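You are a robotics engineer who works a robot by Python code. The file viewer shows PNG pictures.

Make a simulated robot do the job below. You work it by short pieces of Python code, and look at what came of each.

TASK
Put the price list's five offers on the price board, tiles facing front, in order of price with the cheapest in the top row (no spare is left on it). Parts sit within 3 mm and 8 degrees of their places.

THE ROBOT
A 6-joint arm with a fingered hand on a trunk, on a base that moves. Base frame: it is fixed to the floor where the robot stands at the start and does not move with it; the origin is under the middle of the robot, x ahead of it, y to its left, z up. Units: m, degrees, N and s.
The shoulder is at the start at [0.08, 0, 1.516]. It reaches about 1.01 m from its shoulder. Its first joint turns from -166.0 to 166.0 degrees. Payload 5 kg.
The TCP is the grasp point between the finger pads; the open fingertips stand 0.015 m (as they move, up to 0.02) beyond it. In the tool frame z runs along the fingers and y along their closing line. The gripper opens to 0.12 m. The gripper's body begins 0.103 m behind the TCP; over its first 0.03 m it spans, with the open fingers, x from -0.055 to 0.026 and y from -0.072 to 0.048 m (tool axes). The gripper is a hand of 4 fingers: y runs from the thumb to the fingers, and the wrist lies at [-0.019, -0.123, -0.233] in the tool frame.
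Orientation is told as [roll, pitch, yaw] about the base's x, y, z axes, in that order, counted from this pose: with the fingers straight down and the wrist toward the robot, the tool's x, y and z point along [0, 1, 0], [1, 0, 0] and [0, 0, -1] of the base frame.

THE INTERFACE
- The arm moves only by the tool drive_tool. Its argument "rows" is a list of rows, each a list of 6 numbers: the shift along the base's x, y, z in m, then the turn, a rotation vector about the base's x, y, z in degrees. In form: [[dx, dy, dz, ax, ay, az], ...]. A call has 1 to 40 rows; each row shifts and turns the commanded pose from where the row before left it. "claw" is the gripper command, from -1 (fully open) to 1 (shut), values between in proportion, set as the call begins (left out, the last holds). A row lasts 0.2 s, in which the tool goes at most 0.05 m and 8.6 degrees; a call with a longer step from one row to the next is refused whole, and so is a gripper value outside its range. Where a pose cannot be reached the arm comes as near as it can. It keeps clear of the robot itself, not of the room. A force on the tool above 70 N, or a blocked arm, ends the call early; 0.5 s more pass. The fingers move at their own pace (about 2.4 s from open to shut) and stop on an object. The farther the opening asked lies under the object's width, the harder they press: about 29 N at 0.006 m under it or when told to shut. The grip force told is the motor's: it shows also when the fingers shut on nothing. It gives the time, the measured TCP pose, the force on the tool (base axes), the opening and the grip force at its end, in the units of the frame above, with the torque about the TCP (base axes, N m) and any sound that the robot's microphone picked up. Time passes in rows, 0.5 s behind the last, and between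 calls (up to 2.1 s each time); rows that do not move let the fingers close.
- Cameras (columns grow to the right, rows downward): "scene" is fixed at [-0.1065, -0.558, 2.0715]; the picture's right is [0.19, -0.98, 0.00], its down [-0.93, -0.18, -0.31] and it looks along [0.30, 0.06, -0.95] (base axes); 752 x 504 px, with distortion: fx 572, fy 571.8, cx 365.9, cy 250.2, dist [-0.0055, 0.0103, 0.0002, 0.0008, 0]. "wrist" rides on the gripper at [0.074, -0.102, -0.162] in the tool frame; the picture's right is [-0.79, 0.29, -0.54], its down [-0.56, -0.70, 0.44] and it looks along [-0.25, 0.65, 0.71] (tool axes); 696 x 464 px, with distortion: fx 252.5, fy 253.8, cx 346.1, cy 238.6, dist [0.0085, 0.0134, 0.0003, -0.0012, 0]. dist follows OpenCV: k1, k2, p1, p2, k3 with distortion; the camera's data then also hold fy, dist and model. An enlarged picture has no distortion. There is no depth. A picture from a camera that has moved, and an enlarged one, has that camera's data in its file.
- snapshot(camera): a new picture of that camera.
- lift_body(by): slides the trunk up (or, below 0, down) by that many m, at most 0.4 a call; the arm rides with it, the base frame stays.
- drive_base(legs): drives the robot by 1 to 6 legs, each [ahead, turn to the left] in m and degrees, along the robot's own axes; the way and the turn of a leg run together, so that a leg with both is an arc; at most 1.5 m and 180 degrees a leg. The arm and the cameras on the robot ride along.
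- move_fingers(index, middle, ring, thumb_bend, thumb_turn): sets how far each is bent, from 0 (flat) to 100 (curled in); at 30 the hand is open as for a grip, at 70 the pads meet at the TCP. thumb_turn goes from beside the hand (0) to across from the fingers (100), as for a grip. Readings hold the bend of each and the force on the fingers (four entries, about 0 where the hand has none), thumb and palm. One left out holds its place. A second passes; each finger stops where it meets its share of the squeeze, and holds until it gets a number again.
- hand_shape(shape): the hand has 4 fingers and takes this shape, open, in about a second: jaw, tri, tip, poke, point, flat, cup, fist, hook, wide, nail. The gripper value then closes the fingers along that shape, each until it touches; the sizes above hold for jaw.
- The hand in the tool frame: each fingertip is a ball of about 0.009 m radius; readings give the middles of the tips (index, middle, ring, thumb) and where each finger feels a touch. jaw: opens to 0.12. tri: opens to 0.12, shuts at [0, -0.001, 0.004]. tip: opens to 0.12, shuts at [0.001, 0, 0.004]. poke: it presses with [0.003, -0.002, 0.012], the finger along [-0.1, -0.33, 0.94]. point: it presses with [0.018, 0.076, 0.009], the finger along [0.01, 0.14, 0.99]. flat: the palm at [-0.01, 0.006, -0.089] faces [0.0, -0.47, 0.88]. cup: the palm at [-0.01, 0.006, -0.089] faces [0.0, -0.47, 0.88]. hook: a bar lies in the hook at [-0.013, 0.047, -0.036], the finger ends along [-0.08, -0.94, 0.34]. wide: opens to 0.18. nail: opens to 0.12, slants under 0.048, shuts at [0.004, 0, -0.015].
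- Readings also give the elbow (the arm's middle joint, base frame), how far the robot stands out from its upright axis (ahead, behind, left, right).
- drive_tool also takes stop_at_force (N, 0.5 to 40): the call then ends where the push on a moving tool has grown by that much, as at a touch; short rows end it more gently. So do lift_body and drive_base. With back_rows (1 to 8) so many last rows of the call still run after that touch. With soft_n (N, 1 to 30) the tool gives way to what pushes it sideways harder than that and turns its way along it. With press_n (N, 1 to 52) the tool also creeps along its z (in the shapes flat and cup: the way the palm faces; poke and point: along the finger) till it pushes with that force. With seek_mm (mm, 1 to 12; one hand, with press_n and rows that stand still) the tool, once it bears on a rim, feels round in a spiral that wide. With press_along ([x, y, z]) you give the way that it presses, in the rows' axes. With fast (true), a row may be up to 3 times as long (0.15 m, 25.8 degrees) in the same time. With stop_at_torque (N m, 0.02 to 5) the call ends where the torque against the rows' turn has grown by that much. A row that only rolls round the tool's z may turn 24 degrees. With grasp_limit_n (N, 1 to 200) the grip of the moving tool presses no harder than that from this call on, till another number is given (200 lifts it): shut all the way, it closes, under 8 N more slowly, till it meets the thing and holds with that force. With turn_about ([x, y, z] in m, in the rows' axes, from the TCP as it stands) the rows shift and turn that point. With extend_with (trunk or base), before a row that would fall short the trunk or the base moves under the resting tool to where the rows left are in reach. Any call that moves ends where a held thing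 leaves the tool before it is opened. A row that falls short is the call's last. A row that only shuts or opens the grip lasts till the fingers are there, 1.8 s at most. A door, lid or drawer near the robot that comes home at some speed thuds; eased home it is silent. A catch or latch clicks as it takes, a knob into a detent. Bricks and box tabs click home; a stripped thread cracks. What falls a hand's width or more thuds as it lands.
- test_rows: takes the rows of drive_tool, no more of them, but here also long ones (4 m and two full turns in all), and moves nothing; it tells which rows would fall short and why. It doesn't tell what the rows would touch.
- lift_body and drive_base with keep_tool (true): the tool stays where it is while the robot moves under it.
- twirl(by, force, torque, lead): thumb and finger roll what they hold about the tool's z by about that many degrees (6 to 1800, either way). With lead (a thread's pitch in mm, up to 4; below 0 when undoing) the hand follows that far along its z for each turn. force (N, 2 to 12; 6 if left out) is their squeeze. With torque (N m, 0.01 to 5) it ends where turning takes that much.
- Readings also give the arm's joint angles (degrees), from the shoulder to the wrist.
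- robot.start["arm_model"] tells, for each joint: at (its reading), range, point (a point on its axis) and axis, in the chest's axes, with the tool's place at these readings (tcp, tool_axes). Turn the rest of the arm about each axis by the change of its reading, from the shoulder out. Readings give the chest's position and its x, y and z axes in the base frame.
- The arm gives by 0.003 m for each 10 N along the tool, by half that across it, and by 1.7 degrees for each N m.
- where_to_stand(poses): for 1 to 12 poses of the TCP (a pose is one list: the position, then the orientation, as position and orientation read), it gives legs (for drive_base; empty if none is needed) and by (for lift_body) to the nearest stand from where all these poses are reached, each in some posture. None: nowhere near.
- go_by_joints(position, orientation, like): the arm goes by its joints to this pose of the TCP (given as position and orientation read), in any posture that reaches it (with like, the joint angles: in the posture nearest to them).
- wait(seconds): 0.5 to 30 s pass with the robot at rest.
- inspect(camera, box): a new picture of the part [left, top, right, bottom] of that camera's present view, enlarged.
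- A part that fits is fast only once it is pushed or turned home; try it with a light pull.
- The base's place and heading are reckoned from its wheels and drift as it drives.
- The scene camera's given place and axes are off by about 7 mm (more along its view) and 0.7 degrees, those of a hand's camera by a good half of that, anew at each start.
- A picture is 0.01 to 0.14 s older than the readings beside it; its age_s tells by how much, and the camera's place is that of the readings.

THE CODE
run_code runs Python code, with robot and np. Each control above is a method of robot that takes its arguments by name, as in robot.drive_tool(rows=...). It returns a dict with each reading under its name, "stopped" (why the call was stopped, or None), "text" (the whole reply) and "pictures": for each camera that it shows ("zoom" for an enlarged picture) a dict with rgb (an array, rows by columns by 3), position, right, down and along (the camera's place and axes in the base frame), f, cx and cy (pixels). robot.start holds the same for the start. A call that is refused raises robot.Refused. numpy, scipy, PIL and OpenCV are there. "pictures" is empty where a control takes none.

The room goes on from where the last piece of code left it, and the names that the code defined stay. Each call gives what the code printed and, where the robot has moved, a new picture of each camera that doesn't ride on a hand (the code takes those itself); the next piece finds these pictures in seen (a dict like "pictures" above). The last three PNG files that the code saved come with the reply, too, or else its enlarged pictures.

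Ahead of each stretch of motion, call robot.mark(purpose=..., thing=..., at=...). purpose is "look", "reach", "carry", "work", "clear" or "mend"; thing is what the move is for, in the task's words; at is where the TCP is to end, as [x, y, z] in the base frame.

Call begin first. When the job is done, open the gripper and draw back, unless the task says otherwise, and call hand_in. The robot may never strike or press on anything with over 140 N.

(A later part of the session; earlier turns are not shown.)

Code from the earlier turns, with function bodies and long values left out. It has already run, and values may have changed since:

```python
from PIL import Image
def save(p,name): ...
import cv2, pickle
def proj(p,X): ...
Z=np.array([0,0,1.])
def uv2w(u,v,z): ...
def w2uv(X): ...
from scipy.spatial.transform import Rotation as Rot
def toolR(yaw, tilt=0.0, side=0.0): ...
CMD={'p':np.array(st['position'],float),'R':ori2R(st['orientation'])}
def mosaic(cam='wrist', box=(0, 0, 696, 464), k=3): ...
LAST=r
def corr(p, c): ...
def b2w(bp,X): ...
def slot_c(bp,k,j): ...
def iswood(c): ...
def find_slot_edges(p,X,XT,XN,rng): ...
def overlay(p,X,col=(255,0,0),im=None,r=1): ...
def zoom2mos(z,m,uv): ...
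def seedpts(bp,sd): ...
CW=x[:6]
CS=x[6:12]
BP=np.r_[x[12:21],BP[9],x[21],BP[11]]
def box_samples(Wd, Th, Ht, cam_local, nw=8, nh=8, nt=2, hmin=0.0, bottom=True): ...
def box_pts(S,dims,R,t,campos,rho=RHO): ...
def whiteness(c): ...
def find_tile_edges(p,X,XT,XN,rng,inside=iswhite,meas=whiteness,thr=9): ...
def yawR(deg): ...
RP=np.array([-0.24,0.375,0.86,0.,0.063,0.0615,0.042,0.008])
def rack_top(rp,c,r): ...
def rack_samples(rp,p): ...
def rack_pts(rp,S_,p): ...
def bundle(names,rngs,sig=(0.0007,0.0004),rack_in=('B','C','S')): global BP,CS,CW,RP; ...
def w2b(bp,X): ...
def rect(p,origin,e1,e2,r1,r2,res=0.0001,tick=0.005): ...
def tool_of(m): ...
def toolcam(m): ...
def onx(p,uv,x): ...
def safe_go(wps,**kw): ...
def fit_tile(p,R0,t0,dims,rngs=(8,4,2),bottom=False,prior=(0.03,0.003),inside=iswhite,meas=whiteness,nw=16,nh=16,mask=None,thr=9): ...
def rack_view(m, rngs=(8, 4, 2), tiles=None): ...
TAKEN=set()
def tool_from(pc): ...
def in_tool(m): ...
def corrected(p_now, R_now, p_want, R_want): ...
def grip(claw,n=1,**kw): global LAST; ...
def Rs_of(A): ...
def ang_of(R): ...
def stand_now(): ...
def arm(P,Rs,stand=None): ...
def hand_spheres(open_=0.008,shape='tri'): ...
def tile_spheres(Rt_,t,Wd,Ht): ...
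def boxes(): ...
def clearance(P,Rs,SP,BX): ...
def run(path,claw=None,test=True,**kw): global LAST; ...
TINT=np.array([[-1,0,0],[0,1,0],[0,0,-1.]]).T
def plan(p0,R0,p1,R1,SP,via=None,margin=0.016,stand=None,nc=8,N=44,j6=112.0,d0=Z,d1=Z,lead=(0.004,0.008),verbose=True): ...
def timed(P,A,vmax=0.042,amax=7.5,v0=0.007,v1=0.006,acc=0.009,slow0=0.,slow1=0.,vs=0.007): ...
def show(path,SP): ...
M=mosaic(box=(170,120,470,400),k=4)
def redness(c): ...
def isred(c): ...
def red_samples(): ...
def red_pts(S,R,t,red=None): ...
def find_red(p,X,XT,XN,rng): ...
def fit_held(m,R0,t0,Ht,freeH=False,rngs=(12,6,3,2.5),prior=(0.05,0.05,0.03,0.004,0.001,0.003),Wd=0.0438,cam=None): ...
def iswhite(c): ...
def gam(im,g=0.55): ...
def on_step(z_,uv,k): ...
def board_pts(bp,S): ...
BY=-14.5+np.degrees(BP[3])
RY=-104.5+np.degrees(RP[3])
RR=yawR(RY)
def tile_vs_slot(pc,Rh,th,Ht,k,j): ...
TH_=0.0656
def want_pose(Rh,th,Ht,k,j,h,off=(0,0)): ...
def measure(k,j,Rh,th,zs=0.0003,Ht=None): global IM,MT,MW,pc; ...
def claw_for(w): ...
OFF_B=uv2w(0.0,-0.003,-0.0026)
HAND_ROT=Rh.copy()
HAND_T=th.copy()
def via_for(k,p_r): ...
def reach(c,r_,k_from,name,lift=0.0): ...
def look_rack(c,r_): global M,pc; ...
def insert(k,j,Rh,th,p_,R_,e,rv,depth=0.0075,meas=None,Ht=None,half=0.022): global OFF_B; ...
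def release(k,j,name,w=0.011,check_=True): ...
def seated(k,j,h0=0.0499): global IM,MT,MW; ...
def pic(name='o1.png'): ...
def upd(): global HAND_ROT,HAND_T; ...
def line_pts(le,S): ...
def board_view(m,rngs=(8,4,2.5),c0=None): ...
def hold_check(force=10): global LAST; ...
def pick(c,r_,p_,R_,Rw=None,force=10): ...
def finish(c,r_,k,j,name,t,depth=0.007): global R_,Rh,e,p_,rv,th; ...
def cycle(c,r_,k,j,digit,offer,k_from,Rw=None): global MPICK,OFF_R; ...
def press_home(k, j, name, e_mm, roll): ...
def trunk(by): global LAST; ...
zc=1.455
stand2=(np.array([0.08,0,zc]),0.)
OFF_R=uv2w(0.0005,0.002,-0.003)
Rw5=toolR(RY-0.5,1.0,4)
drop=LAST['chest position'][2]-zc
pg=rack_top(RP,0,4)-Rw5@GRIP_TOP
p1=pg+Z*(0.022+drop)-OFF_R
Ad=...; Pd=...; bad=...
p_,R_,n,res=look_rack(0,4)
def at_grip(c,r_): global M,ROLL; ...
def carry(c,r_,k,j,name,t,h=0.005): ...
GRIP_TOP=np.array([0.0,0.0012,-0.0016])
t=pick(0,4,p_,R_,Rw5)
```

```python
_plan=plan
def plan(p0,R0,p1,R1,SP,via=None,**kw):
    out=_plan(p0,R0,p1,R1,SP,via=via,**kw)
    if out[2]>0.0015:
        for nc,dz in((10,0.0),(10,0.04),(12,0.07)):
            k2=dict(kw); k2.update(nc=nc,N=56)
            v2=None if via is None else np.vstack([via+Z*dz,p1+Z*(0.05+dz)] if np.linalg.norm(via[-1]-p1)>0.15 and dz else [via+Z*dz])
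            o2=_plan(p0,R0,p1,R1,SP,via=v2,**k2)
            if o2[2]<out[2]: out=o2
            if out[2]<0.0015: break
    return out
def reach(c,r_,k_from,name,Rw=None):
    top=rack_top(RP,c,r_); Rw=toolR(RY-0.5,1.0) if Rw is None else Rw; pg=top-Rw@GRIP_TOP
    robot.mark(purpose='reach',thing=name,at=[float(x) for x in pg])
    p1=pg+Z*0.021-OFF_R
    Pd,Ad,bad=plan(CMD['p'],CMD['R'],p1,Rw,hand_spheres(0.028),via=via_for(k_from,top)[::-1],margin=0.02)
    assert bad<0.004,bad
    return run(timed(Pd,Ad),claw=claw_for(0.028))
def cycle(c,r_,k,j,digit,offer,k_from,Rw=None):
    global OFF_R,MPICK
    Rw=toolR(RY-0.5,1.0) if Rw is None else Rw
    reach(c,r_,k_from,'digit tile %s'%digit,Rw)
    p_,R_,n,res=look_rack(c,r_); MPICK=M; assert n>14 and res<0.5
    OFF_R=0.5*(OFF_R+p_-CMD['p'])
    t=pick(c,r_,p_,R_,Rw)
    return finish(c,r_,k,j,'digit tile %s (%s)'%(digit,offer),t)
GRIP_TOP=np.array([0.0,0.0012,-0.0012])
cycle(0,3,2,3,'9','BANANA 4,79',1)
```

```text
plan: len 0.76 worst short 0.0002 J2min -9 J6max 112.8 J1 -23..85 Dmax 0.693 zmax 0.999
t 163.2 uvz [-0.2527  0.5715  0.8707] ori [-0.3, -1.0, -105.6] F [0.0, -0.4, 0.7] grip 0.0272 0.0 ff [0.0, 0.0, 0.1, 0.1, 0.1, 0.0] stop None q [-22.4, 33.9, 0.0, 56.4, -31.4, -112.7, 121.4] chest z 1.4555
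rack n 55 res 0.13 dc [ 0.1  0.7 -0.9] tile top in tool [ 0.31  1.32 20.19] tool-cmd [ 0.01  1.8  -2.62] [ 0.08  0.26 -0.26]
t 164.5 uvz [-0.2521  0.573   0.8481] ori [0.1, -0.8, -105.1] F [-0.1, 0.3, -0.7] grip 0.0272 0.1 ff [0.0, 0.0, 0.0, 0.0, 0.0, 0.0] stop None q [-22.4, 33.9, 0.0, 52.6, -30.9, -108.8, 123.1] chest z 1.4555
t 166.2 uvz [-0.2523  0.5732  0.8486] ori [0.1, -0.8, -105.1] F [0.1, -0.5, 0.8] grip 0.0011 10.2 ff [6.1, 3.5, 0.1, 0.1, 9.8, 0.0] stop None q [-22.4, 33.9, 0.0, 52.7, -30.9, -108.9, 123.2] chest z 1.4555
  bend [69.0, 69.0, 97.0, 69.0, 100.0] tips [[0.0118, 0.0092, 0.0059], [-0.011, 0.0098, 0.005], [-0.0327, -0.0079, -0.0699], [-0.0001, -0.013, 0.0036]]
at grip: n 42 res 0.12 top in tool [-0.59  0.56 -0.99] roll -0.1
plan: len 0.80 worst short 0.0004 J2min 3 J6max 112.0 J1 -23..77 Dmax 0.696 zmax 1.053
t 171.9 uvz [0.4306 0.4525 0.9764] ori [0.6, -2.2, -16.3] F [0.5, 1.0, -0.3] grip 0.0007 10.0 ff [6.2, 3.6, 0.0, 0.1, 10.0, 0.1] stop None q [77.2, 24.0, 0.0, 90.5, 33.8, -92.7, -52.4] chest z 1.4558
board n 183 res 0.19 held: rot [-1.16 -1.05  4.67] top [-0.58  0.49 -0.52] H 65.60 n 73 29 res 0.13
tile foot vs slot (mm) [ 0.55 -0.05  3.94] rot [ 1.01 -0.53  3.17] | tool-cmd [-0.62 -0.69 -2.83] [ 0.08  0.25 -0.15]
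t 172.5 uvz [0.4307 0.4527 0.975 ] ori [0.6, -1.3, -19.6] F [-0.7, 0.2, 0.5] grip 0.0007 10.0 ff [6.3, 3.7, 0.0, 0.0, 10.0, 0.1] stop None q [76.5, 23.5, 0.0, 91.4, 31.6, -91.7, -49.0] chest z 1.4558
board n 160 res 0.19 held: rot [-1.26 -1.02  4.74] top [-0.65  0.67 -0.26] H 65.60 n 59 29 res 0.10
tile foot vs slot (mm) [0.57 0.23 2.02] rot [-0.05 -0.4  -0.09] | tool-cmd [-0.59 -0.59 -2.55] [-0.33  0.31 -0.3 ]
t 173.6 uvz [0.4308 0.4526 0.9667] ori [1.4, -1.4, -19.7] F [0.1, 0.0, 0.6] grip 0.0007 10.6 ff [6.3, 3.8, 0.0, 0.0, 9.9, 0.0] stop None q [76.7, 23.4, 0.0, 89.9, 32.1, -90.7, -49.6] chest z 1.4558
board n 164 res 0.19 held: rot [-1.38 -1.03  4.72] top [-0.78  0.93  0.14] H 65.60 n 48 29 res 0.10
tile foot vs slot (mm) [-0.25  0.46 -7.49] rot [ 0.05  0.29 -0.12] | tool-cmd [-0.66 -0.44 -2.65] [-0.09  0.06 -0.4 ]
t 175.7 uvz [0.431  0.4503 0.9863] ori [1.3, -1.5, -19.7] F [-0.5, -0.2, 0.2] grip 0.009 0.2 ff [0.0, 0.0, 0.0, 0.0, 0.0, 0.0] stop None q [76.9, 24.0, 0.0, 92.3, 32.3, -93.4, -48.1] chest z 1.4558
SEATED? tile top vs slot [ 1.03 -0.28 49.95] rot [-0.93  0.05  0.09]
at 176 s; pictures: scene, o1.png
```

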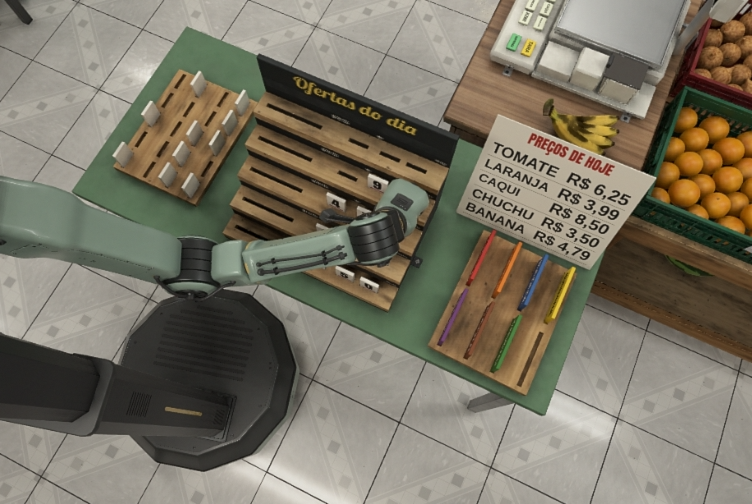

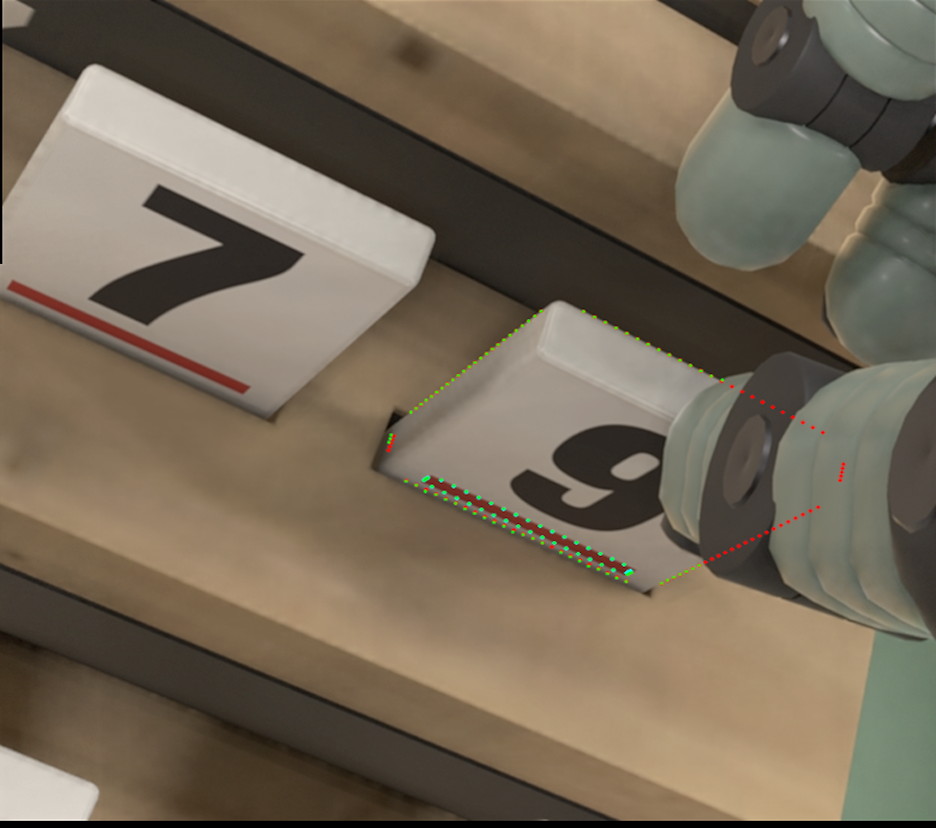

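```python
GRIP_TOP=np.array([0.0,0.0012,-0.0015])
cycle(3,2,3,3,'9','LARANJA 3,99',2,Rw=toolR(RY-0.5,1.0,3))
```

```text
plan: len 0.58 worst short 0.0001 J2min -3 J6max 112.9 J1 -9..77 Dmax 0.575 zmax 1.024
t 180.0 uvz [-0.062   0.5087  0.8686] ori [2.8, -1.0, -105.4] F [-0.7, 0.3, 0.2] grip 0.0243 0.0 ff [0.0, 0.0, 0.0, 0.1, 0.1, 0.0] stop None q [-8.3, 8.4, 0.0, 95.1, -39.0, -113.0, 102.0] chest z 1.4558
rack n 68 res 0.08 dc [ 0.6 -0.4  1.1] tile top in tool [-1.74  1.64 19.99] tool-cmd [-0.53  2.6  -2.27] [ 0.11  0.16 -0.2 ]
t 181.2 uvz [-0.0608  0.5062  0.8473] ori [2.7, -1.0, -105.4] F [-0.6, 0.1, 0.0] grip 0.0243 0.0 ff [0.0, 0.0, 0.0, 0.0, 0.1, 0.0] stop None q [-8.2, 7.9, 0.0, 92.1, -38.1, -110.2, 104.3] chest z 1.4558
t 182.7 uvz [-0.0608  0.5063  0.8472] ori [2.8, -1.0, -105.4] F [-1.1, -0.2, 0.1] grip 0.0014 9.8 ff [6.8, 3.2, 0.0, 0.1, 9.9, 0.0] stop None q [-8.2, 7.9, 0.0, 92.1, -38.1, -110.2, 104.3] chest z 1.4558
  bend [68.0, 69.0, 97.0, 69.0, 100.0] tips [[0.0121, 0.0088, 0.006], [-0.011, 0.011, 0.0036], [-0.0333, -0.0075, -0.0689], [0.0005, -0.0125, 0.004]]
at grip: n 53 res 0.12 top in tool [ 0.25  0.72 -1.81] roll -2.8
plan: len 0.62 worst short 0.0001 J2min 2 J6max 112.0 J1 -9..73 Dmax 0.598 zmax 1.051
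t 187.6 uvz [0.4311 0.5071 1.0267] ori [3.0, -2.3, -16.9] F [-0.3, -0.8, -0.9] grip 0.0001 9.9 ff [6.2, 4.1, 0.0, 0.0, 10.4, 0.0] stop None q [72.7, 31.3, 0.0, 86.9, 33.3, -94.7, -45.0] chest z 1.4558
board n 156 res 0.24 held: rot [-1.98 -3.16  5.46] top [ 0.46  1.49 -1.19] H 65.60 n 74 29 res 0.13
tile foot vs slot (mm) [ 0.47 -0.22  4.96] rot [ 0.35 -0.24  3.38] | tool-cmd [-0.18 -1.16 -2.28] [-0.27  0.14 -0.4 ]
t 188.3 uvz [0.4317 0.5086 1.0231] ori [3.3, -2.1, -20.1] F [-0.6, -0.6, 0.4] grip 0.0001 9.4 ff [6.2, 4.1, 0.0, 0.0, 10.5, 0.0] stop None q [72.3, 30.4, 0.0, 87.8, 31.8, -93.3, -42.0] chest z 1.4558
board n 149 res 0.26 held: rot [-2.1  -3.12  5.51] top [ 0.37  1.7  -0.9 ] H 65.60 n 55 29 res 0.12
tile foot vs slot (mm) [-0.15  0.76  1.08] rot [0.04 0.16 0.23] | tool-cmd [-0.24 -0.66 -2.91] [-0.2  -0.02 -0.23]
t 189.6 uvz [0.432  0.5074 1.0161] ori [3.2, -1.8, -20.5] F [0.6, 0.8, -0.5] grip 0.0001 9.5 ff [6.2, 4.1, 0.1, 0.0, 10.4, 0.1] stop None q [72.2, 29.9, 0.0, 87.4, 31.3, -92.5, -42.2] chest z 1.4558
board n 142 res 0.22 held: rot [-2.22 -3.13  5.45] top [ 0.22  2.   -0.43] H 65.60 n 47 29 res 0.12
tile foot vs slot (mm) [-0.06  0.3  -7.35] rot [-0.34  0.03 -0.19] | tool-cmd [-0.41 -0.27 -2.78] [-0.11  0.19 -0.35]
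t 191.7 uvz [0.4317 0.5064 1.0354] ori [3.2, -1.8, -20.5] F [0.6, -0.1, -1.0] grip 0.012 0.0 ff [0.0, 0.0, 0.1, 0.0, 0.0, 0.0] stop None q [72.4, 30.8, 0.0, 89.5, 31.5, -95.0, -40.8] chest z 1.4558
SEATED? tile top vs slot [ 0.36  0.31 48.77] rot [-0.42  0.14 -0.39]
at 192 s; pictures: scene, o1.png
```

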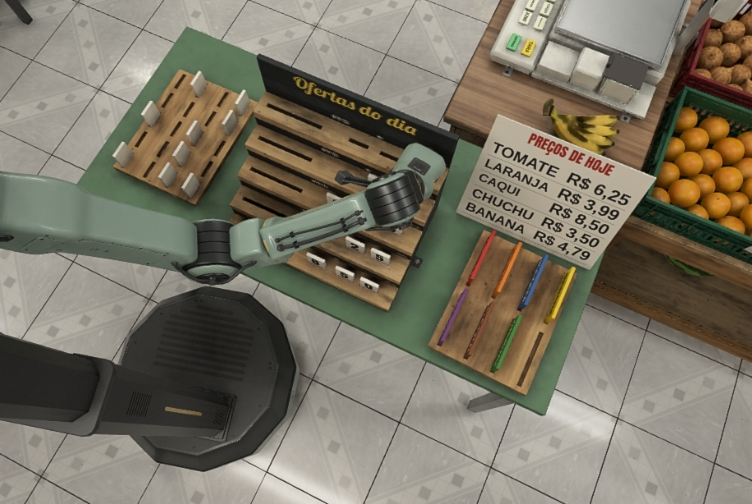

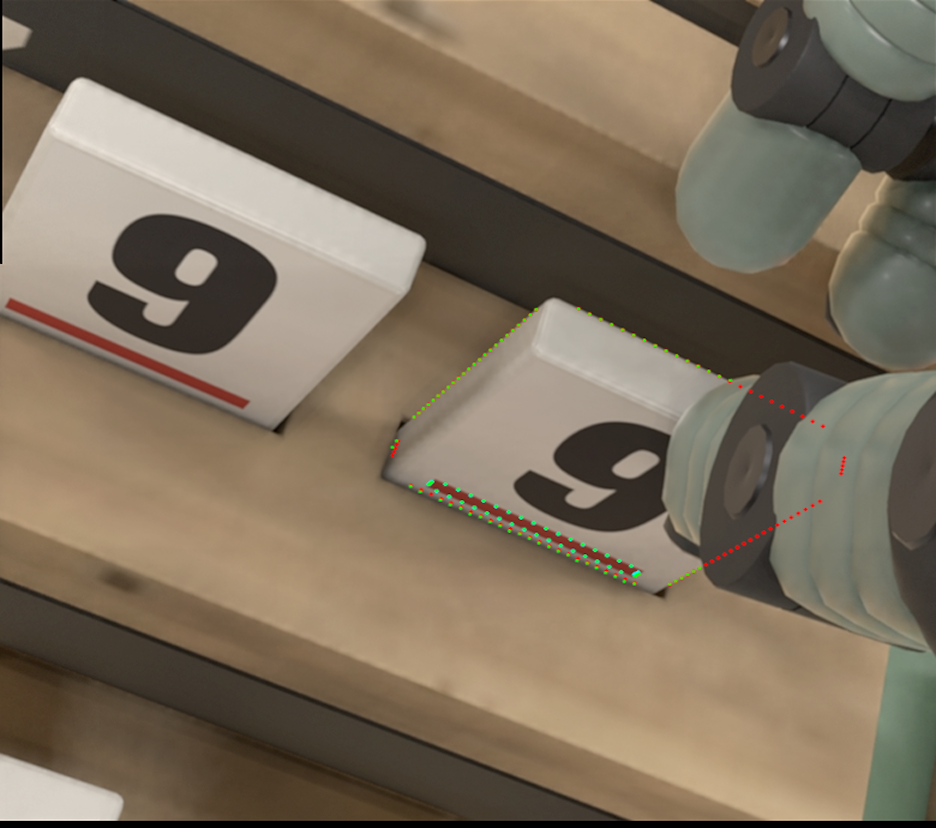

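```python
GRIP_TOP=np.array([0.0,0.0012,-0.0012])
cycle(1,4,3,1,'3','LARANJA 3,99',3,Rw=toolR(RY-1.0,1.5))
```

```text
plan: len 0.70 worst short 0.0001 J2min 4 J6max 112.0 J1 -15..72 Dmax 0.712 zmax 1.051
t 196.4 uvz [-0.1887  0.6348  0.8699] ori [0.1, -1.5, -106.0] F [0.7, 0.9, 0.2] grip 0.0277 0.1 ff [0.0, 0.0, 0.1, 0.2, 0.0, 0.0] stop None q [-14.3, 37.8, 0.0, 48.9, -33.9, -105.7, 116.5] chest z 1.4545
rack n 19 res 0.04 dc [1.  0.4 0.3] tile top in tool [ 0.49  0.02 19.63] tool-cmd [ 0.48  1.77 -2.68] [-0.    0.06 -0.32]
t 197.6 uvz [-0.1885  0.6354  0.8487] ori [0.0, -1.5, -105.9] F [0.4, 0.0, -0.3] grip 0.0277 0.1 ff [0.0, 0.0, 0.1, 0.0, 0.0, 0.0] stop None q [-14.4, 39.0, 0.0, 43.3, -33.2, -101.9, 119.1] chest z 1.4545
t 199.3 uvz [-0.1883  0.6353  0.8489] ori [0.0, -1.5, -105.9] F [-0.3, 0.4, 0.3] grip 0.0043 10.0 ff [2.6, 2.2, 0.1, 0.1, 4.8, 0.0] stop None q [-14.3, 38.9, 0.0, 43.3, -33.3, -102.0, 119.1] chest z 1.4545
  bend [69.0, 69.0, 96.0, 68.0, 100.0] tips [[0.0107, 0.01, 0.0045], [-0.0108, 0.0093, 0.005], [-0.0329, -0.0078, -0.0665], [0.0, -0.014, 0.0032]]
t 199.8 uvz [-0.1882  0.6353  0.8489] ori [0.0, -1.5, -105.9] F [0.5, 0.0, 0.1] grip 0.0032 10.0 ff [4.9, 4.6, 0.0, 0.1, 9.2, 0.0] stop None q [-14.3, 38.9, 0.0, 43.3, -33.3, -102.0, 119.1] chest z 1.4545
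at grip: n 11 res 0.04 top in tool [ 0.94  1.47 -0.78] roll 0.0
plan: len 0.58 worst short 0.0000 J2min 3 J6max 111.4 J1 -15..63 Dmax 0.714 zmax 1.047
t 204.2 uvz [0.3006 0.5074 1.0273] ori [0.2, -2.2, -17.2] F [0.2, 0.7, 0.5] grip 0.003 10.2 ff [4.7, 4.5, 0.1, 0.1, 9.0, 0.0] stop None q [62.7, 16.9, 0.0, 111.0, 27.1, -97.4, -34.4] chest z 1.4545
board n 192 res 0.29 held: rot [-1.85 -1.02  0.35] top [ 0.91  0.74 -0.4 ] H 65.60 n 69 36 res 0.15
tile foot vs slot (mm) [ 0.03 -0.85  4.16] rot [ 0.33 -0.85 -2.11] | tool-cmd [-1.19 -1.05 -3.64] [-0.24  0.14 -0.43]
t 204.9 uvz [0.3021 0.5088 1.0258] ori [1.1, -1.8, -15.1] F [0.2, -0.9, -1.0] grip 0.003 10.1 ff [4.6, 4.5, 0.0, 0.0, 9.2, 0.0] stop None q [63.3, 18.1, 0.0, 109.0, 28.9, -98.4, -36.3] chest z 1.4545
board n 195 res 0.26 held: rot [-1.87 -1.01  0.36] top [ 0.89  0.78 -0.34] H 65.60 n 71 36 res 0.17
tile foot vs slot (mm) [ 1.49 -0.23  2.82] rot [-0.08  0.01  0.18] | tool-cmd [ 0.29 -1.25 -2.76] [-0.23  0.2  -0.26]
t 206.1 uvz [0.3014 0.5092 1.0142] ori [1.0, -1.7, -15.0] F [0.2, -0.4, -0.7] grip 0.0036 10.4 ff [5.1, 4.6, 0.1, 0.0, 9.7, 0.0] stop None q [63.1, 17.3, 0.0, 108.3, 28.7, -97.0, -36.8] chest z 1.4545
board n 184 res 0.28 held: rot [-1.49 -0.88  0.19] top [ 0.5   0.98 -0.03] H 65.60 n 48 35 res 0.15
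tile foot vs slot (mm) [-0.22  0.7  -8.17] rot [ 0.28  0.2  -0.01] | tool-cmd [-0.09 -1.08 -3.62] [-0.14  0.27 -0.11]
t 208.2 uvz [0.2999 0.5049 1.0353] ori [1.1, -1.8, -15.0] F [0.2, -0.6, 0.0] grip 0.011 0.0 ff [0.1, 0.0, 0.0, 0.0, 0.0, 0.0] stop None q [63.4, 18.4, 0.0, 110.3, 29.0, -99.9, -35.4] chest z 1.4545
SEATED? tile top vs slot [-0.16 -0.01 49.09] rot [-0.28  0.01 -0.  ]
at 208 s; pictures: scene, o1.png
```

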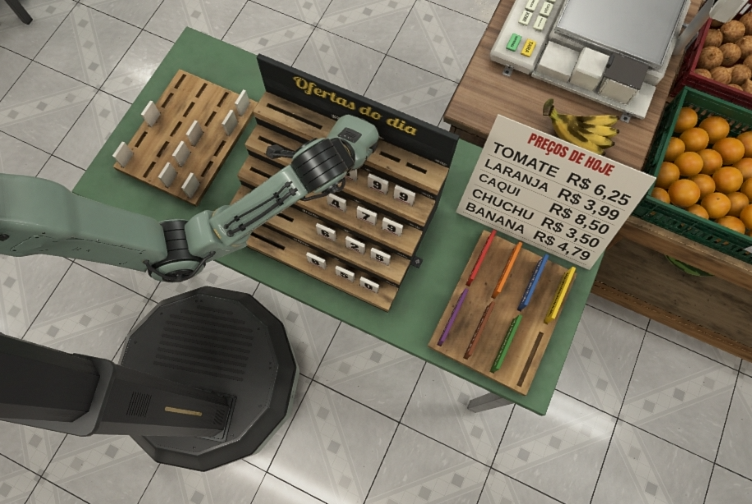

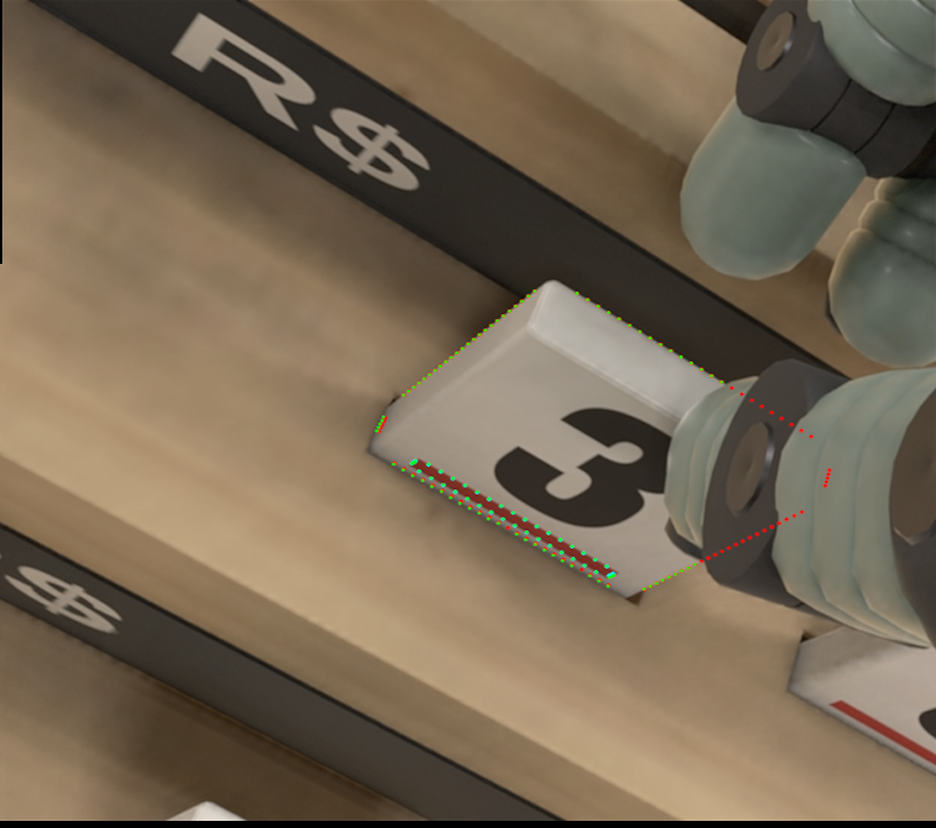

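```python
FLOG=[]
def fingers(**kw):
    global LAST
    r=robot.move_fingers(**kw); LAST=r; FLOG.append((kw,r['bend'],r['fingertips']))
    print('t',r['clock'],'bend',r['bend'],'tips',r['fingertips'],'ff',r['finger forces'],'touch',r.get('touch'),'F',r['force'],'grip',r['grip_width'],r['finger_force'],r['shape'],r['stopped']); return r
robot.mark(purpose='reach',thing='digit tile 0',at=[float(x) for x in rack_top(RP,2,2)])
r=fingers(index=52,middle=100,ring=100,thumb_bend=78); print(r['text'])
HZ=mosaic(box=(290,150,450,350),k=6); tc=in_tool(HZ)
im=overlay(tc,HZ['tips'],r=3)
for t in HZ['tips']:
    q=proj(tc,t)[0]; cv2.circle(im,(int(q[0]),int(q[1])),int(0.009*tc['f']/((t-tc['position'])@tc['along'])),(255,255,0),1)
Image.fromarray(gam(im,0.75)).save('o1.png')
```

```text
t 209.5 bend [60.0, 75.0, 100.0, 77.0, 100.0] tips [[0.0067, 0.0252, 0.0042], [-0.0125, -0.0032, -0.0047], [-0.0327, -0.0113, -0.0738], [0.0041, 0.0073, -0.004]] ff [0.1, 0.1, 0.1, 0.1, 0.0, 0.1] touch None F [0.5, 0.5, 0.6] grip 0.0044 0.0 fingers None
clock: 209.5
position: [0.4137, -0.4169, 1.0352]
orientation: [1.1, -1.8, -15.0]
force: [0.5, 0.5, 0.6]
mean force: [0.04, -0.03, -0.13]
moment: [0.01, 0.0, -0.01]
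grip_width: 0.0044
finger_force: 0.0
shape: fingers
bend: [60.0, 75.0, 100.0, 77.0, 100.0]
finger forces: [0.1, 0.1, 0.1, 0.1, 0.0, 0.1]
fingertips: [[0.0067, 0.0252, 0.0042], [-0.0125, -0.0032, -0.0047], [-0.0327, -0.0113, -0.0738], [0.0041, 0.0073, -0.004]]
joint angles: [63.4, 18.4, 0.0, 110.3, 29.0, -99.9, -35.5]
elbow: [0.1559, -0.1492, 1.0806]
trunk travel left (down, up): [-0.734, 0.106]
robot x, y, heading: [-0.0002, -0.0031, -0.2]
stands out: [0.475, 0.296, 0.338, 0.483]
chest position: [-0.0005, -0.0008, 1.4545]
chest axes: [[1.0, 0.0, 0.0], [0.0, 1.0, 0.0001], [0.0, -0.0001, 1.0]]
at 210 s; pictures: scene, o1.png
```

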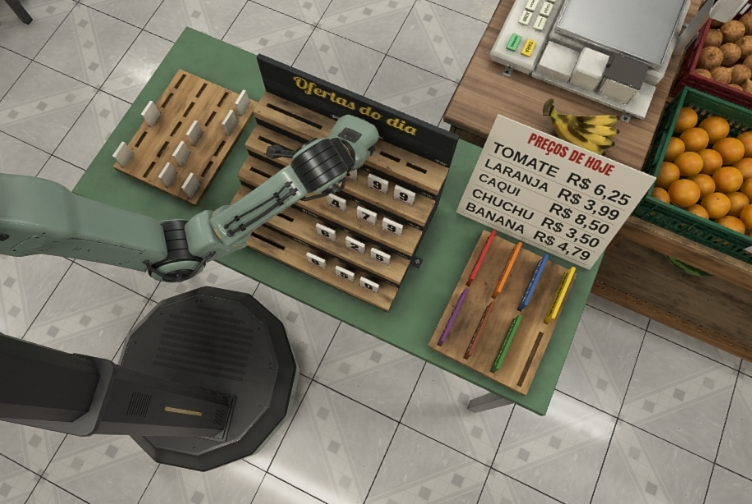

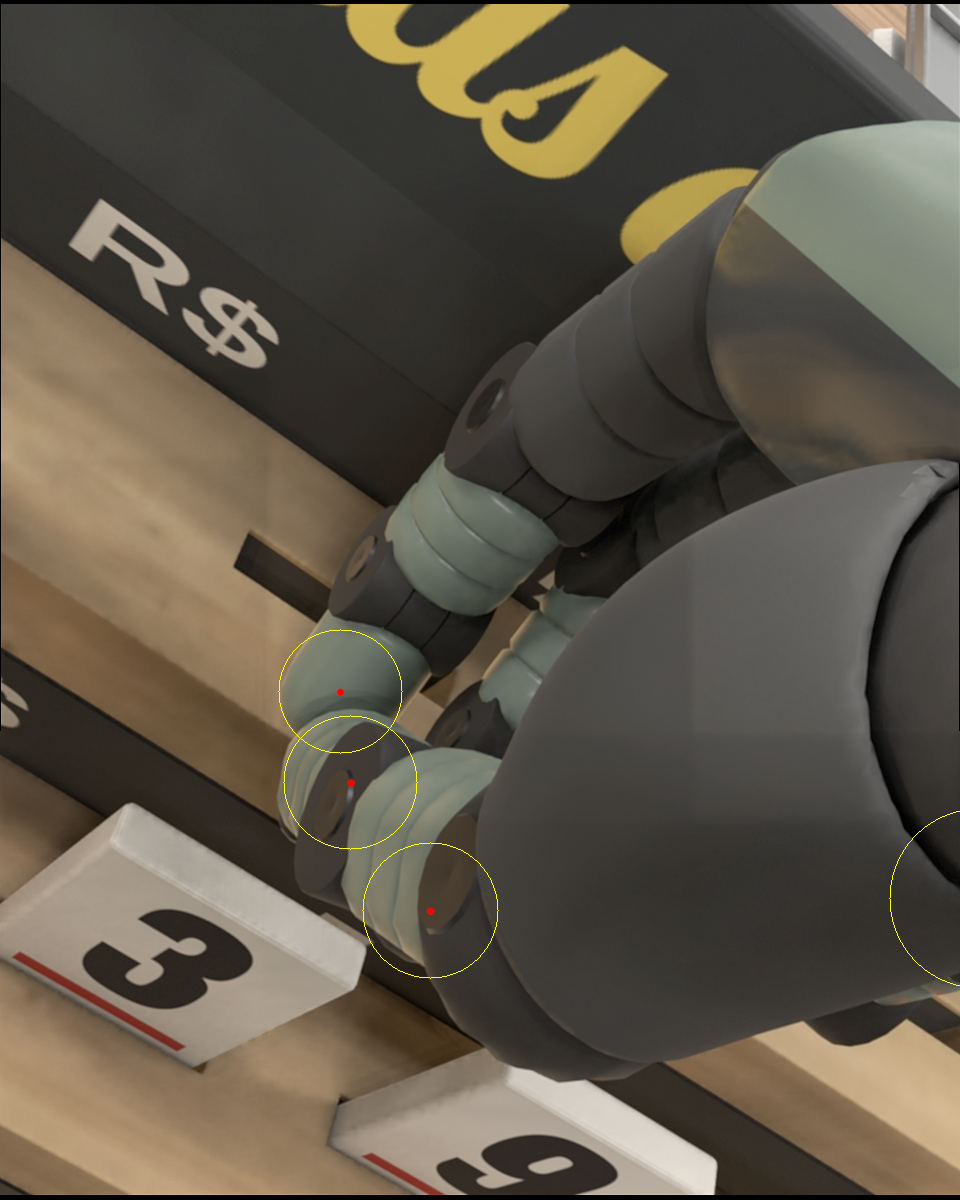

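```python
LAST=robot.wait(seconds=0.5); print(LAST['clock'],LAST['bend'],LAST['fingertips'],LAST['finger forces'],LAST.get('touch'))
HZ=mosaic(box=(290,150,450,350),k=6); tc=in_tool(HZ)
im=overlay(tc,HZ['tips'],r=3)
for t in HZ['tips']:
    q=proj(tc,t)[0]; cv2.circle(im,(int(q[0]),int(q[1])),int(0.009*tc['f']/((t-tc['position'])@tc['along'])),(255,255,0),1)
Image.fromarray(gam(im,0.75)).save('o1.png')
```

```text
210.0 [55.0, 77.0, 100.0, 77.0, 100.0] [[0.0075, 0.0309, 0.005], [-0.0131, -0.0094, -0.011], [-0.0327, -0.0113, -0.0738], [0.0056, 0.0079, -0.0042]] [0.0, 0.1, 0.0, 0.0, 0.0, 0.1] None
at 210 s; pictures: scene, o1.png
```

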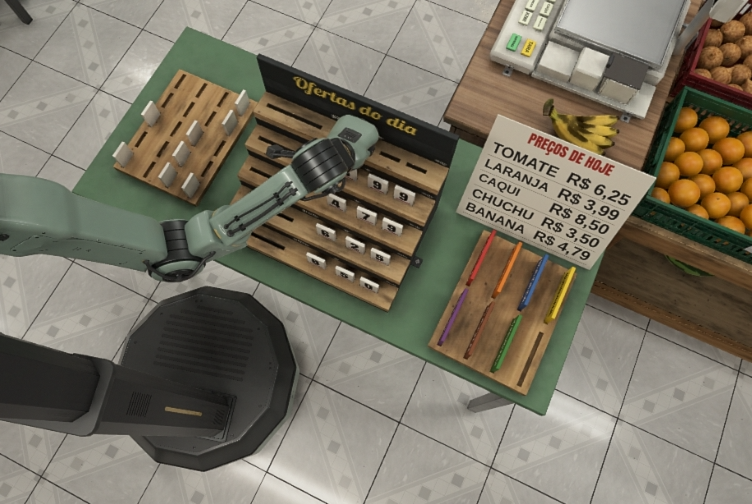

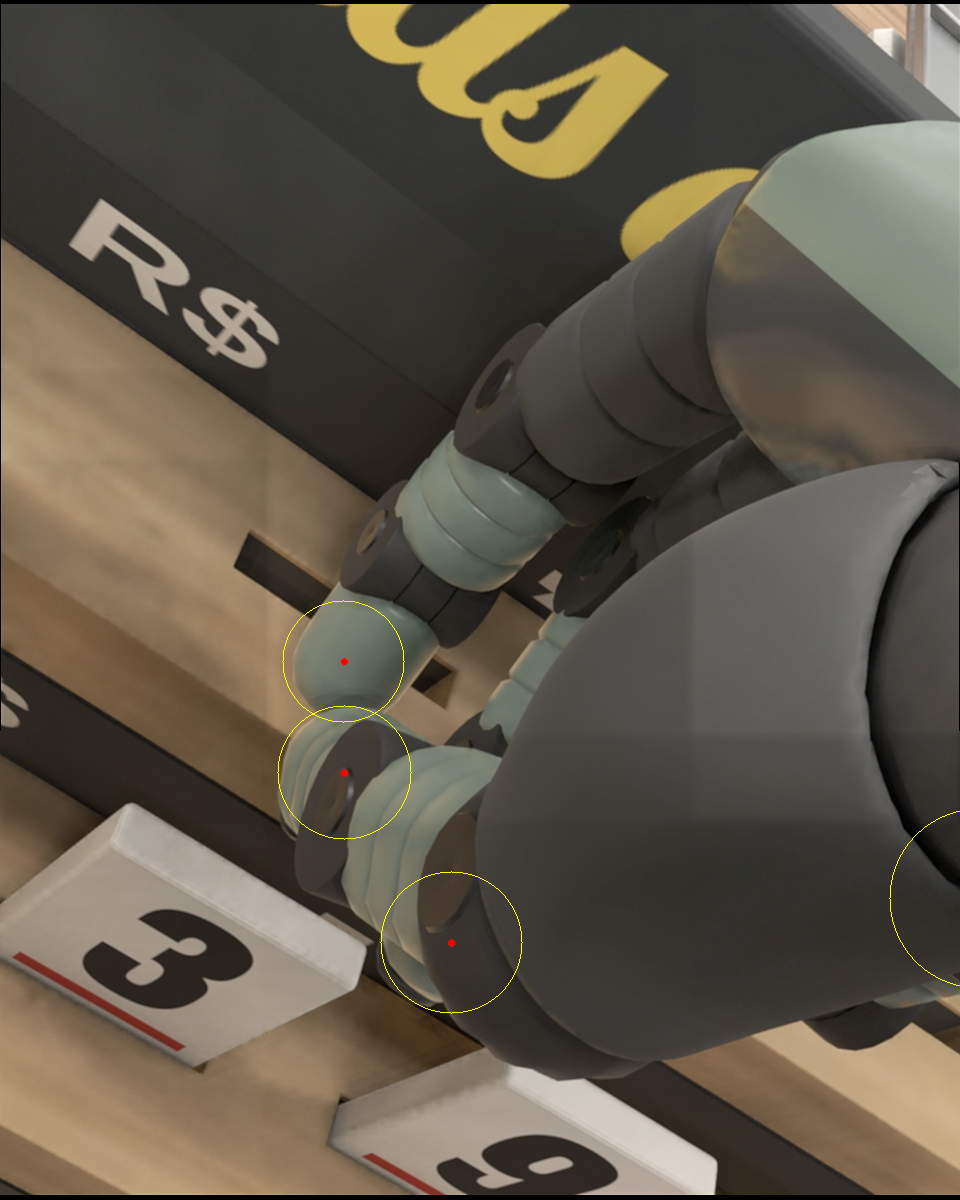

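```python
for dx in(-0.0015,0,0.0015):
    d_=onx(tc,[(372,528)],0.0185+dx)[0]; p__=onx(tc,[(492,383)],0.020+dx)[0]; tip=HZ['tips'][0]
    print('DIP',d_[1:],'PIP',p__[1:],'len',np.linalg.norm(d_[1:]-tip[1:]).round(4),np.linalg.norm(d_[1:]-p__[1:]).round(4),'angles',np.degrees(np.arctan2(d_[1]-tip[1],tip[2]-d_[2])).round(1),np.degrees(np.arctan2(p__[1]-tip[1],tip[2]-p__[2])).round(1))
    i_=onx(tc,[(335,800)],0.015+dx)[0]; m_=onx(tc,[(450,875)],0.014+dx)[0]; tt=HZ['tips'][3]
    print('   thumb IP',i_[1:],'MCP',m_[1:],'len',np.linalg.norm(i_[1:]-tt[1:]).round(4),np.linalg.norm(i_[1:]-m_[1:]).round(4),'angle',np.degrees(np.arctan2(tt[1]-i_[1],tt[2]-i_[2])).round(1))
PIN=np.array([0.007,0.023,-0.002])
for k in[(2,2),(3,3),(3,4)]:
    for zc in(1.455,1.48,1.51):
        out=[]
        for side in(0,10,20,30):
            R=toolR(RY,29,side); P_=np.array([rack_top(RP,*k)+Z*(dz-0.007)-R@PIN for dz in(0.0,0.02)]); a=arm(P_,np.array([R]*2),(np.array([0.08,0,zc]),0.))
            out.append('D %.3f J6 %.0f'%(a['D'].max(),a['J6'].max()))
        print(k,zc,' | '.join(out))
for j in(1,3):
    for side in(0,10,20,30):
        R=toolR(BY,29,side); P_=np.array([b2w(BP,slot_c(BP,4,j))+Z*(0.052+dz)-R@PIN for dz in(0.0,0.02)]); a=arm(P_,np.array([R]*2),(np.array([0.08,0,1.455]),0.))
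        print('slot',j,side,'D %.3f J6 %.0f J1 %.0f J2 %.0f'%(a['D'].max(),a['J6'].max(),a['J1'].max(),a['J2'].min()),'elbow',w2uv(a['elbow'][0]),'wrist',w2uv(a['wrist'][0]))
```

```text
DIP [ 0.0417 -0.0103] PIP [ 0.0522 -0.0362] len 0.0187 0.0279 angles 35.2 27.3
   thumb IP [-0.0086 -0.0221] MCP [-0.0279 -0.0509] len 0.0243 0.0347 angle 42.6
DIP [ 0.038  -0.0142] PIP [ 0.0481 -0.0395] len 0.0204 0.0273 angles 20.4 21.2
   thumb IP [-0.0108 -0.0255] MCP [-0.0297 -0.0535] len 0.0283 0.0338 angle 41.4
DIP [ 0.0343 -0.018 ] PIP [ 0.0441 -0.0428] len 0.0233 0.0266 angles 8.5 15.4
   thumb IP [-0.0131 -0.0288] MCP [-0.0314 -0.0561] len 0.0324 0.0329 angle 40.5
(2, 2) 1.455 D 0.718 J6 119 | D 0.710 J6 118 | D 0.707 J6 116 | D 0.707 J6 114
(2, 2) 1.48 D 0.735 J6 116 | D 0.728 J6 114 | D 0.725 J6 113 | D 0.726 J6 111
(2, 2) 1.51 D 0.756 J6 109 | D 0.749 J6 109 | D 0.747 J6 108 | D 0.748 J6 106
(3, 3) 1.455 D 0.728 J6 111 | D 0.719 J6 109 | D 0.713 J6 107 | D 0.712 J6 105
(3, 3) 1.48 D 0.745 J6 107 | D 0.736 J6 106 | D 0.731 J6 104 | D 0.730 J6 102
(3, 3) 1.51 D 0.766 J6 98 | D 0.757 J6 100 | D 0.753 J6 99 | D 0.753 J6 98
(3, 4) 1.455 D 0.770 J6 100 | D 0.759 J6 100 | D 0.752 J6 99 | D 0.750 J6 98
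(3, 4) 1.48 D 0.786 J6 99 | D 0.776 J6 96 | D 0.769 J6 94 | D 0.767 J6 92
(3, 4) 1.51 D 0.806 J6 98 | D 0.796 J6 95 | D 0.790 J6 93 | D 0.788 J6 91
slot 1 0 D 0.500 J6 76 J1 69 J2 10 elbow [0.0664 0.1392 1.0602] wrist [0.3244 0.3236 1.1888]
slot 1 10 D 0.519 J6 79 J1 71 J2 12 elbow [0.08   0.1445 1.0643] wrist [0.3468 0.3235 1.1822]
slot 1 20 D 0.539 J6 81 J1 72 J2 14 elbow [0.0923 0.1487 1.0684] wrist [0.3677 0.3234 1.1718]
slot 1 30 D 0.560 J6 82 J1 73 J2 15 elbow [0.103  0.1518 1.0723] wrist [0.3865 0.3232 1.158 ]
slot 3 0 D 0.598 J6 77 J1 77 J2 25 elbow [0.162  0.1713 1.1012] wrist [0.4561 0.3228 1.1888]
slot 3 10 D 0.619 J6 80 J1 78 J2 27 elbow [0.1781 0.1749 1.111 ] wrist [0.4785 0.3227 1.1822]
slot 3 20 D 0.640 J6 82 J1 79 J2 30 elbow [0.1933 0.1781 1.1211] wrist [0.4994 0.3226 1.1718]
slot 3 30 D 0.662 J6 84 J1 80 J2 32 elbow [0.2076 0.1811 1.1316] wrist [0.5181 0.3224 1.158 ]
at 210 s; pictures: none, as the robot has not moved
```

```python
def slant_spheres(yi=0.033):
    S_=[]
    def chain(pts,n=3):
        for a,b in zip(pts[:-1],pts[1:]):
            for t in np.linspace(0,1,n,endpoint=False): S_.append(np.array(a)*(1-t)+np.array(b)*t)
        S_.append(np.array(pts[-1]))
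    chain([(0.0075,yi,0.005,.009),(0.009,0.0415+0.85*(yi-0.031),-0.011,.0095),(0.011,0.052+0.5*(yi-0.031),-0.036,.0105),(0.014,0.037,-0.075,.013)])
    chain([(-0.012,-0.003,-0.042,.01),(-0.011,0.022,-0.024,.0105),(-0.009,0.039,-0.073,.013)])
    chain([(-0.033,0.0,-0.048,.01),(-0.033,0.022,-0.031,.0105),(-0.033,0.037,-0.075,.013)])
    chain([(0.007,0.013,-0.008,.0095),(0.005,-0.006,-0.024,.011),(0.003,-0.026,-0.051,.014),(0,-0.04,-0.11,.022)])
    for x in(0.005,-0.03): chain([(x,0.025,-0.09,.024),(x,-0.04,-0.14,.03)],2)
    chain([(-0.019,-0.06,-0.15,.042),(-0.019,-0.123,-0.233,.055)],2)
    S_.append(np.array([0.078,-0.11,-0.17,.03]))
    return np.array(S_)
robot.mark(purpose='reach',thing='digit tile 3',at=[float(x) for x in rack_top(RP,3,3)-Z*0.007-toolR(RY,29,10)@PIN])
r=fingers(index=42,thumb_bend=80)
THUMB=np.array([0.007,0.013,-0.008])
def slant_pose(top,Rt_,Rw,thumb,gap,down):
    # thumb ball in front of the tile's face by gap, its middle 'down' under the tile's top
    return top-Rt_[:,2]*down-Rt_[:,1]*(0.004+0.009+gap)-Rw@thumb
Rs_=toolR(RY,29,10)
p1=slant_pose(rack_top(RP,3,3),RR,Rs_,THUMB,0.005,-0.016)-OFF_R
Pd,Ad,bad=plan(CMD['p'],CMD['R'],p1,Rs_,slant_spheres(0.051),via=np.array([uv2w(0.12,0.5,1.06),uv2w(-0.03,0.55,0.98)]),margin=0.022); assert bad<0.004
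r=run(timed(Pd,Ad)); print(r['bend'],r['fingertips'],r['shape'])
M=mosaic(box=(150,100,560,464),k=3.5); cc,n,e=rack_view(M); pc=corr(M,cc); p_,R_=tool_from(pc); print(n,e,(cc[3:]-CW[3:])*1000,w2uv(p_-CMD['p'])*1000)
Image.fromarray(gam(overlay(pc,rack_pts(RP,rack_samples(RP,pc),pc)[0]),0.8)).save('m.png')
```

```text
t 211.3 bend [42.0, 81.0, 100.0, 79.0, 100.0] tips [[0.0081, 0.0514, 0.0045], [-0.0125, -0.0176, -0.0194], [-0.0327, -0.0113, -0.0738], [0.0068, 0.0112, -0.005]] ff [0.0, 0.0, 0.0, 0.0, 0.0, 0.0] touch None F [0.0, 0.0, -0.1] grip 0.0264 0.1 fingers None
plan: len 0.50 worst short 0.0001 J2min -8 J6max 110.8 J1 -18..64 Dmax 0.703 zmax 1.040
t 215.6 uvz [-0.0851  0.565   0.8526] ori [11.3, -28.6, -110.3] F [0.4, 0.0, 0.0] grip 0.0263 0.0 ff [0.0, 0.0, 0.0, 0.1, 0.0, 0.0] stop None q [-18.2, 24.8, 0.0, 52.6, -58.9, -110.0, 125.1] chest z 1.4545
[42.0, 86.0, 100.0, 80.0, 100.0] [[0.0081, 0.0514, 0.0045], [-0.0133, -0.0236, -0.0333], [-0.0327, -0.0113, -0.0738], [0.006, 0.0111, -0.0062]] fingers
41 0.09136683598167213 [-0.06    2.2579  0.1402] [-0.4592  0.9095 -3.1891]
at 216 s; pictures: scene, m.png
```

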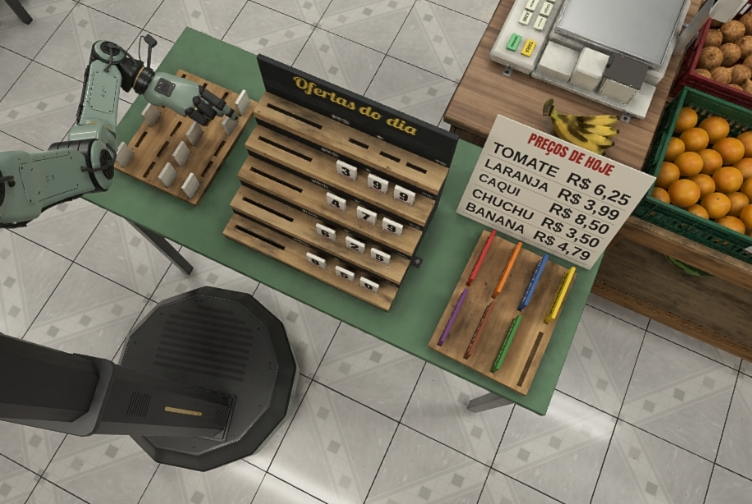

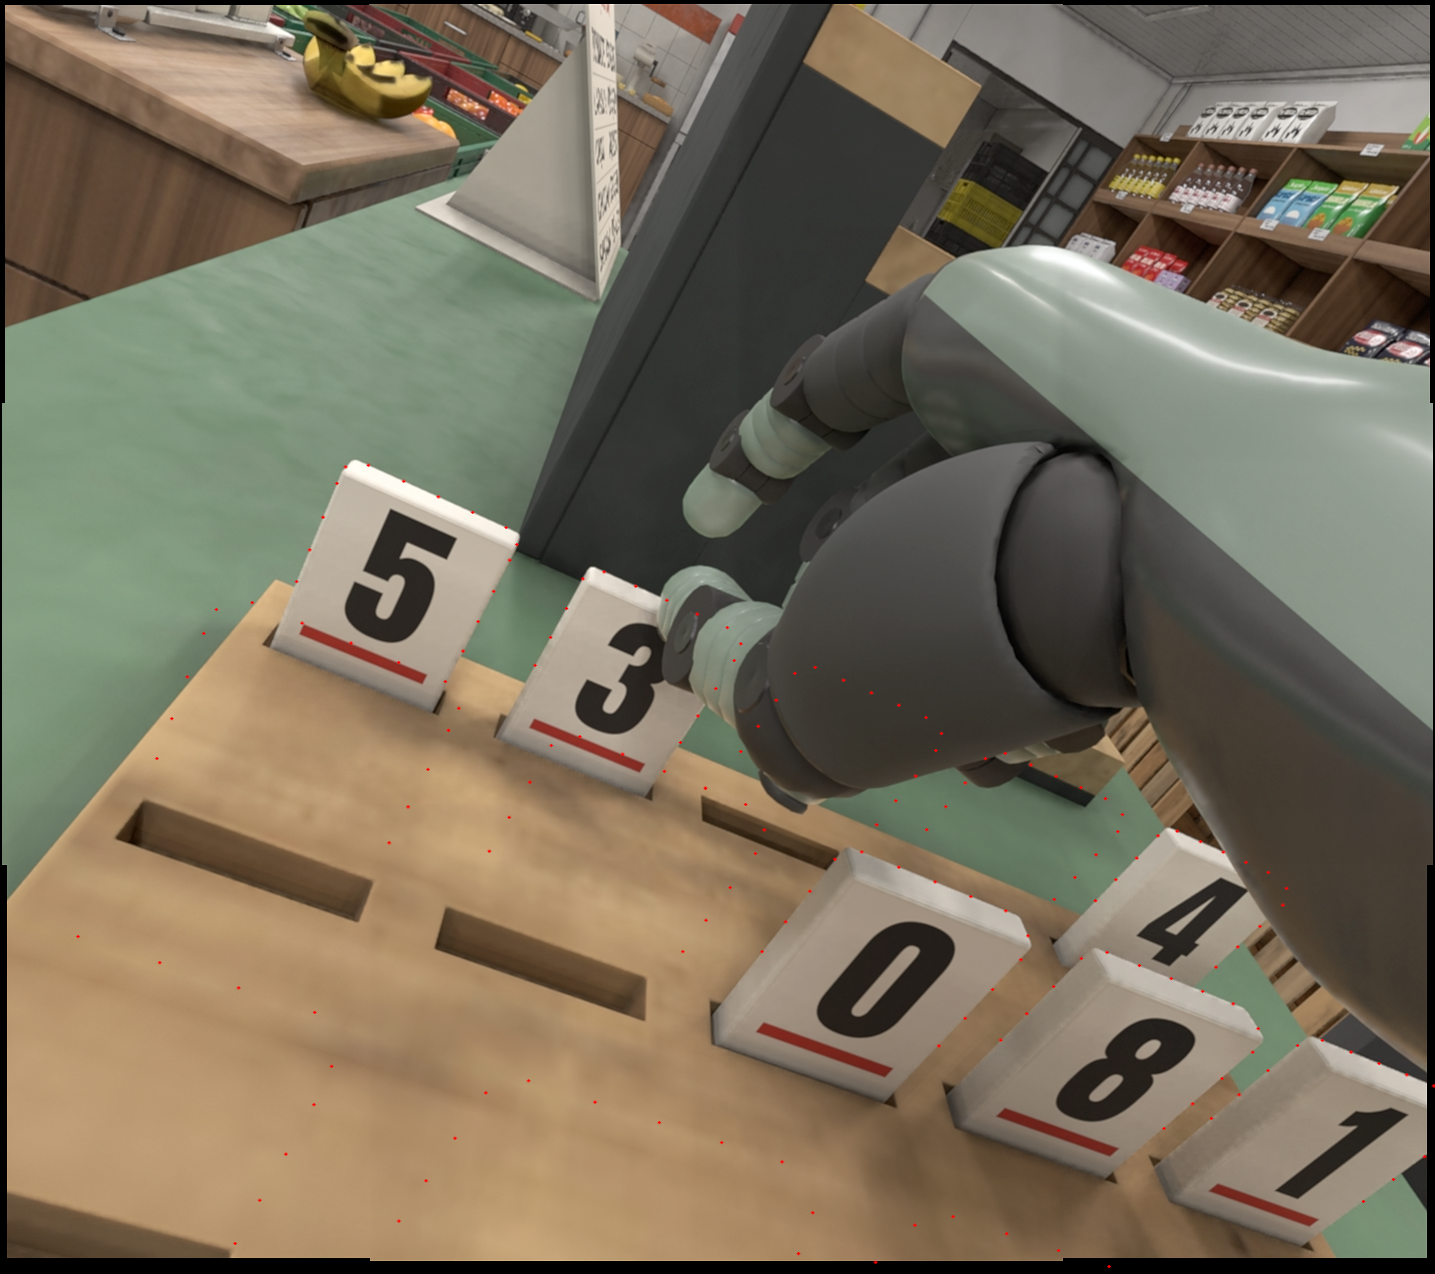

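```python
HZ=mosaic(box=(320,150,470,350),k=6); tc=in_tool(HZ)
SZ=robot.inspect(camera='scene',box=[185,75,265,135])['pictures']['zoom']
c_=corr(SZ,CS); sc_=dict(c_); sc_.update(position=R_.T@(c_['position']-p_),right=R_.T@c_['right'],down=R_.T@c_['down'],along=R_.T@c_['along'])
print('scene dir in tool',sc_['position']/np.linalg.norm(sc_['position']))
SPx=slant_spheres(0.051)
im=overlay(sc_,HZ['tips'],r=3); im=overlay(sc_,SPx[:24,:3],(255,255,0),im,2)
Image.fromarray(gam(cv2.resize(im,None,fx=1.6,fy=1.6,interpolation=cv2.INTER_CUBIC),0.7)).save('o2.png')
im=overlay(tc,HZ['tips'],r=3); Image.fromarray(gam(im,0.55)).save('o1.png')
print('middle PIP',[onx(in_tool(M),[(828,525)],x)[0] for x in(-0.003,-0.0015,0)])
```

```text
scene dir in tool [-0.2043  0.8098 -0.55  ]
middle PIP [array([-0.003 ,  0.0278, -0.0366]), array([-0.0015,  0.0253, -0.039 ]), array([ 0.    ,  0.0229, -0.0414])]
at 216 s; pictures: o2.png, o1.png
```

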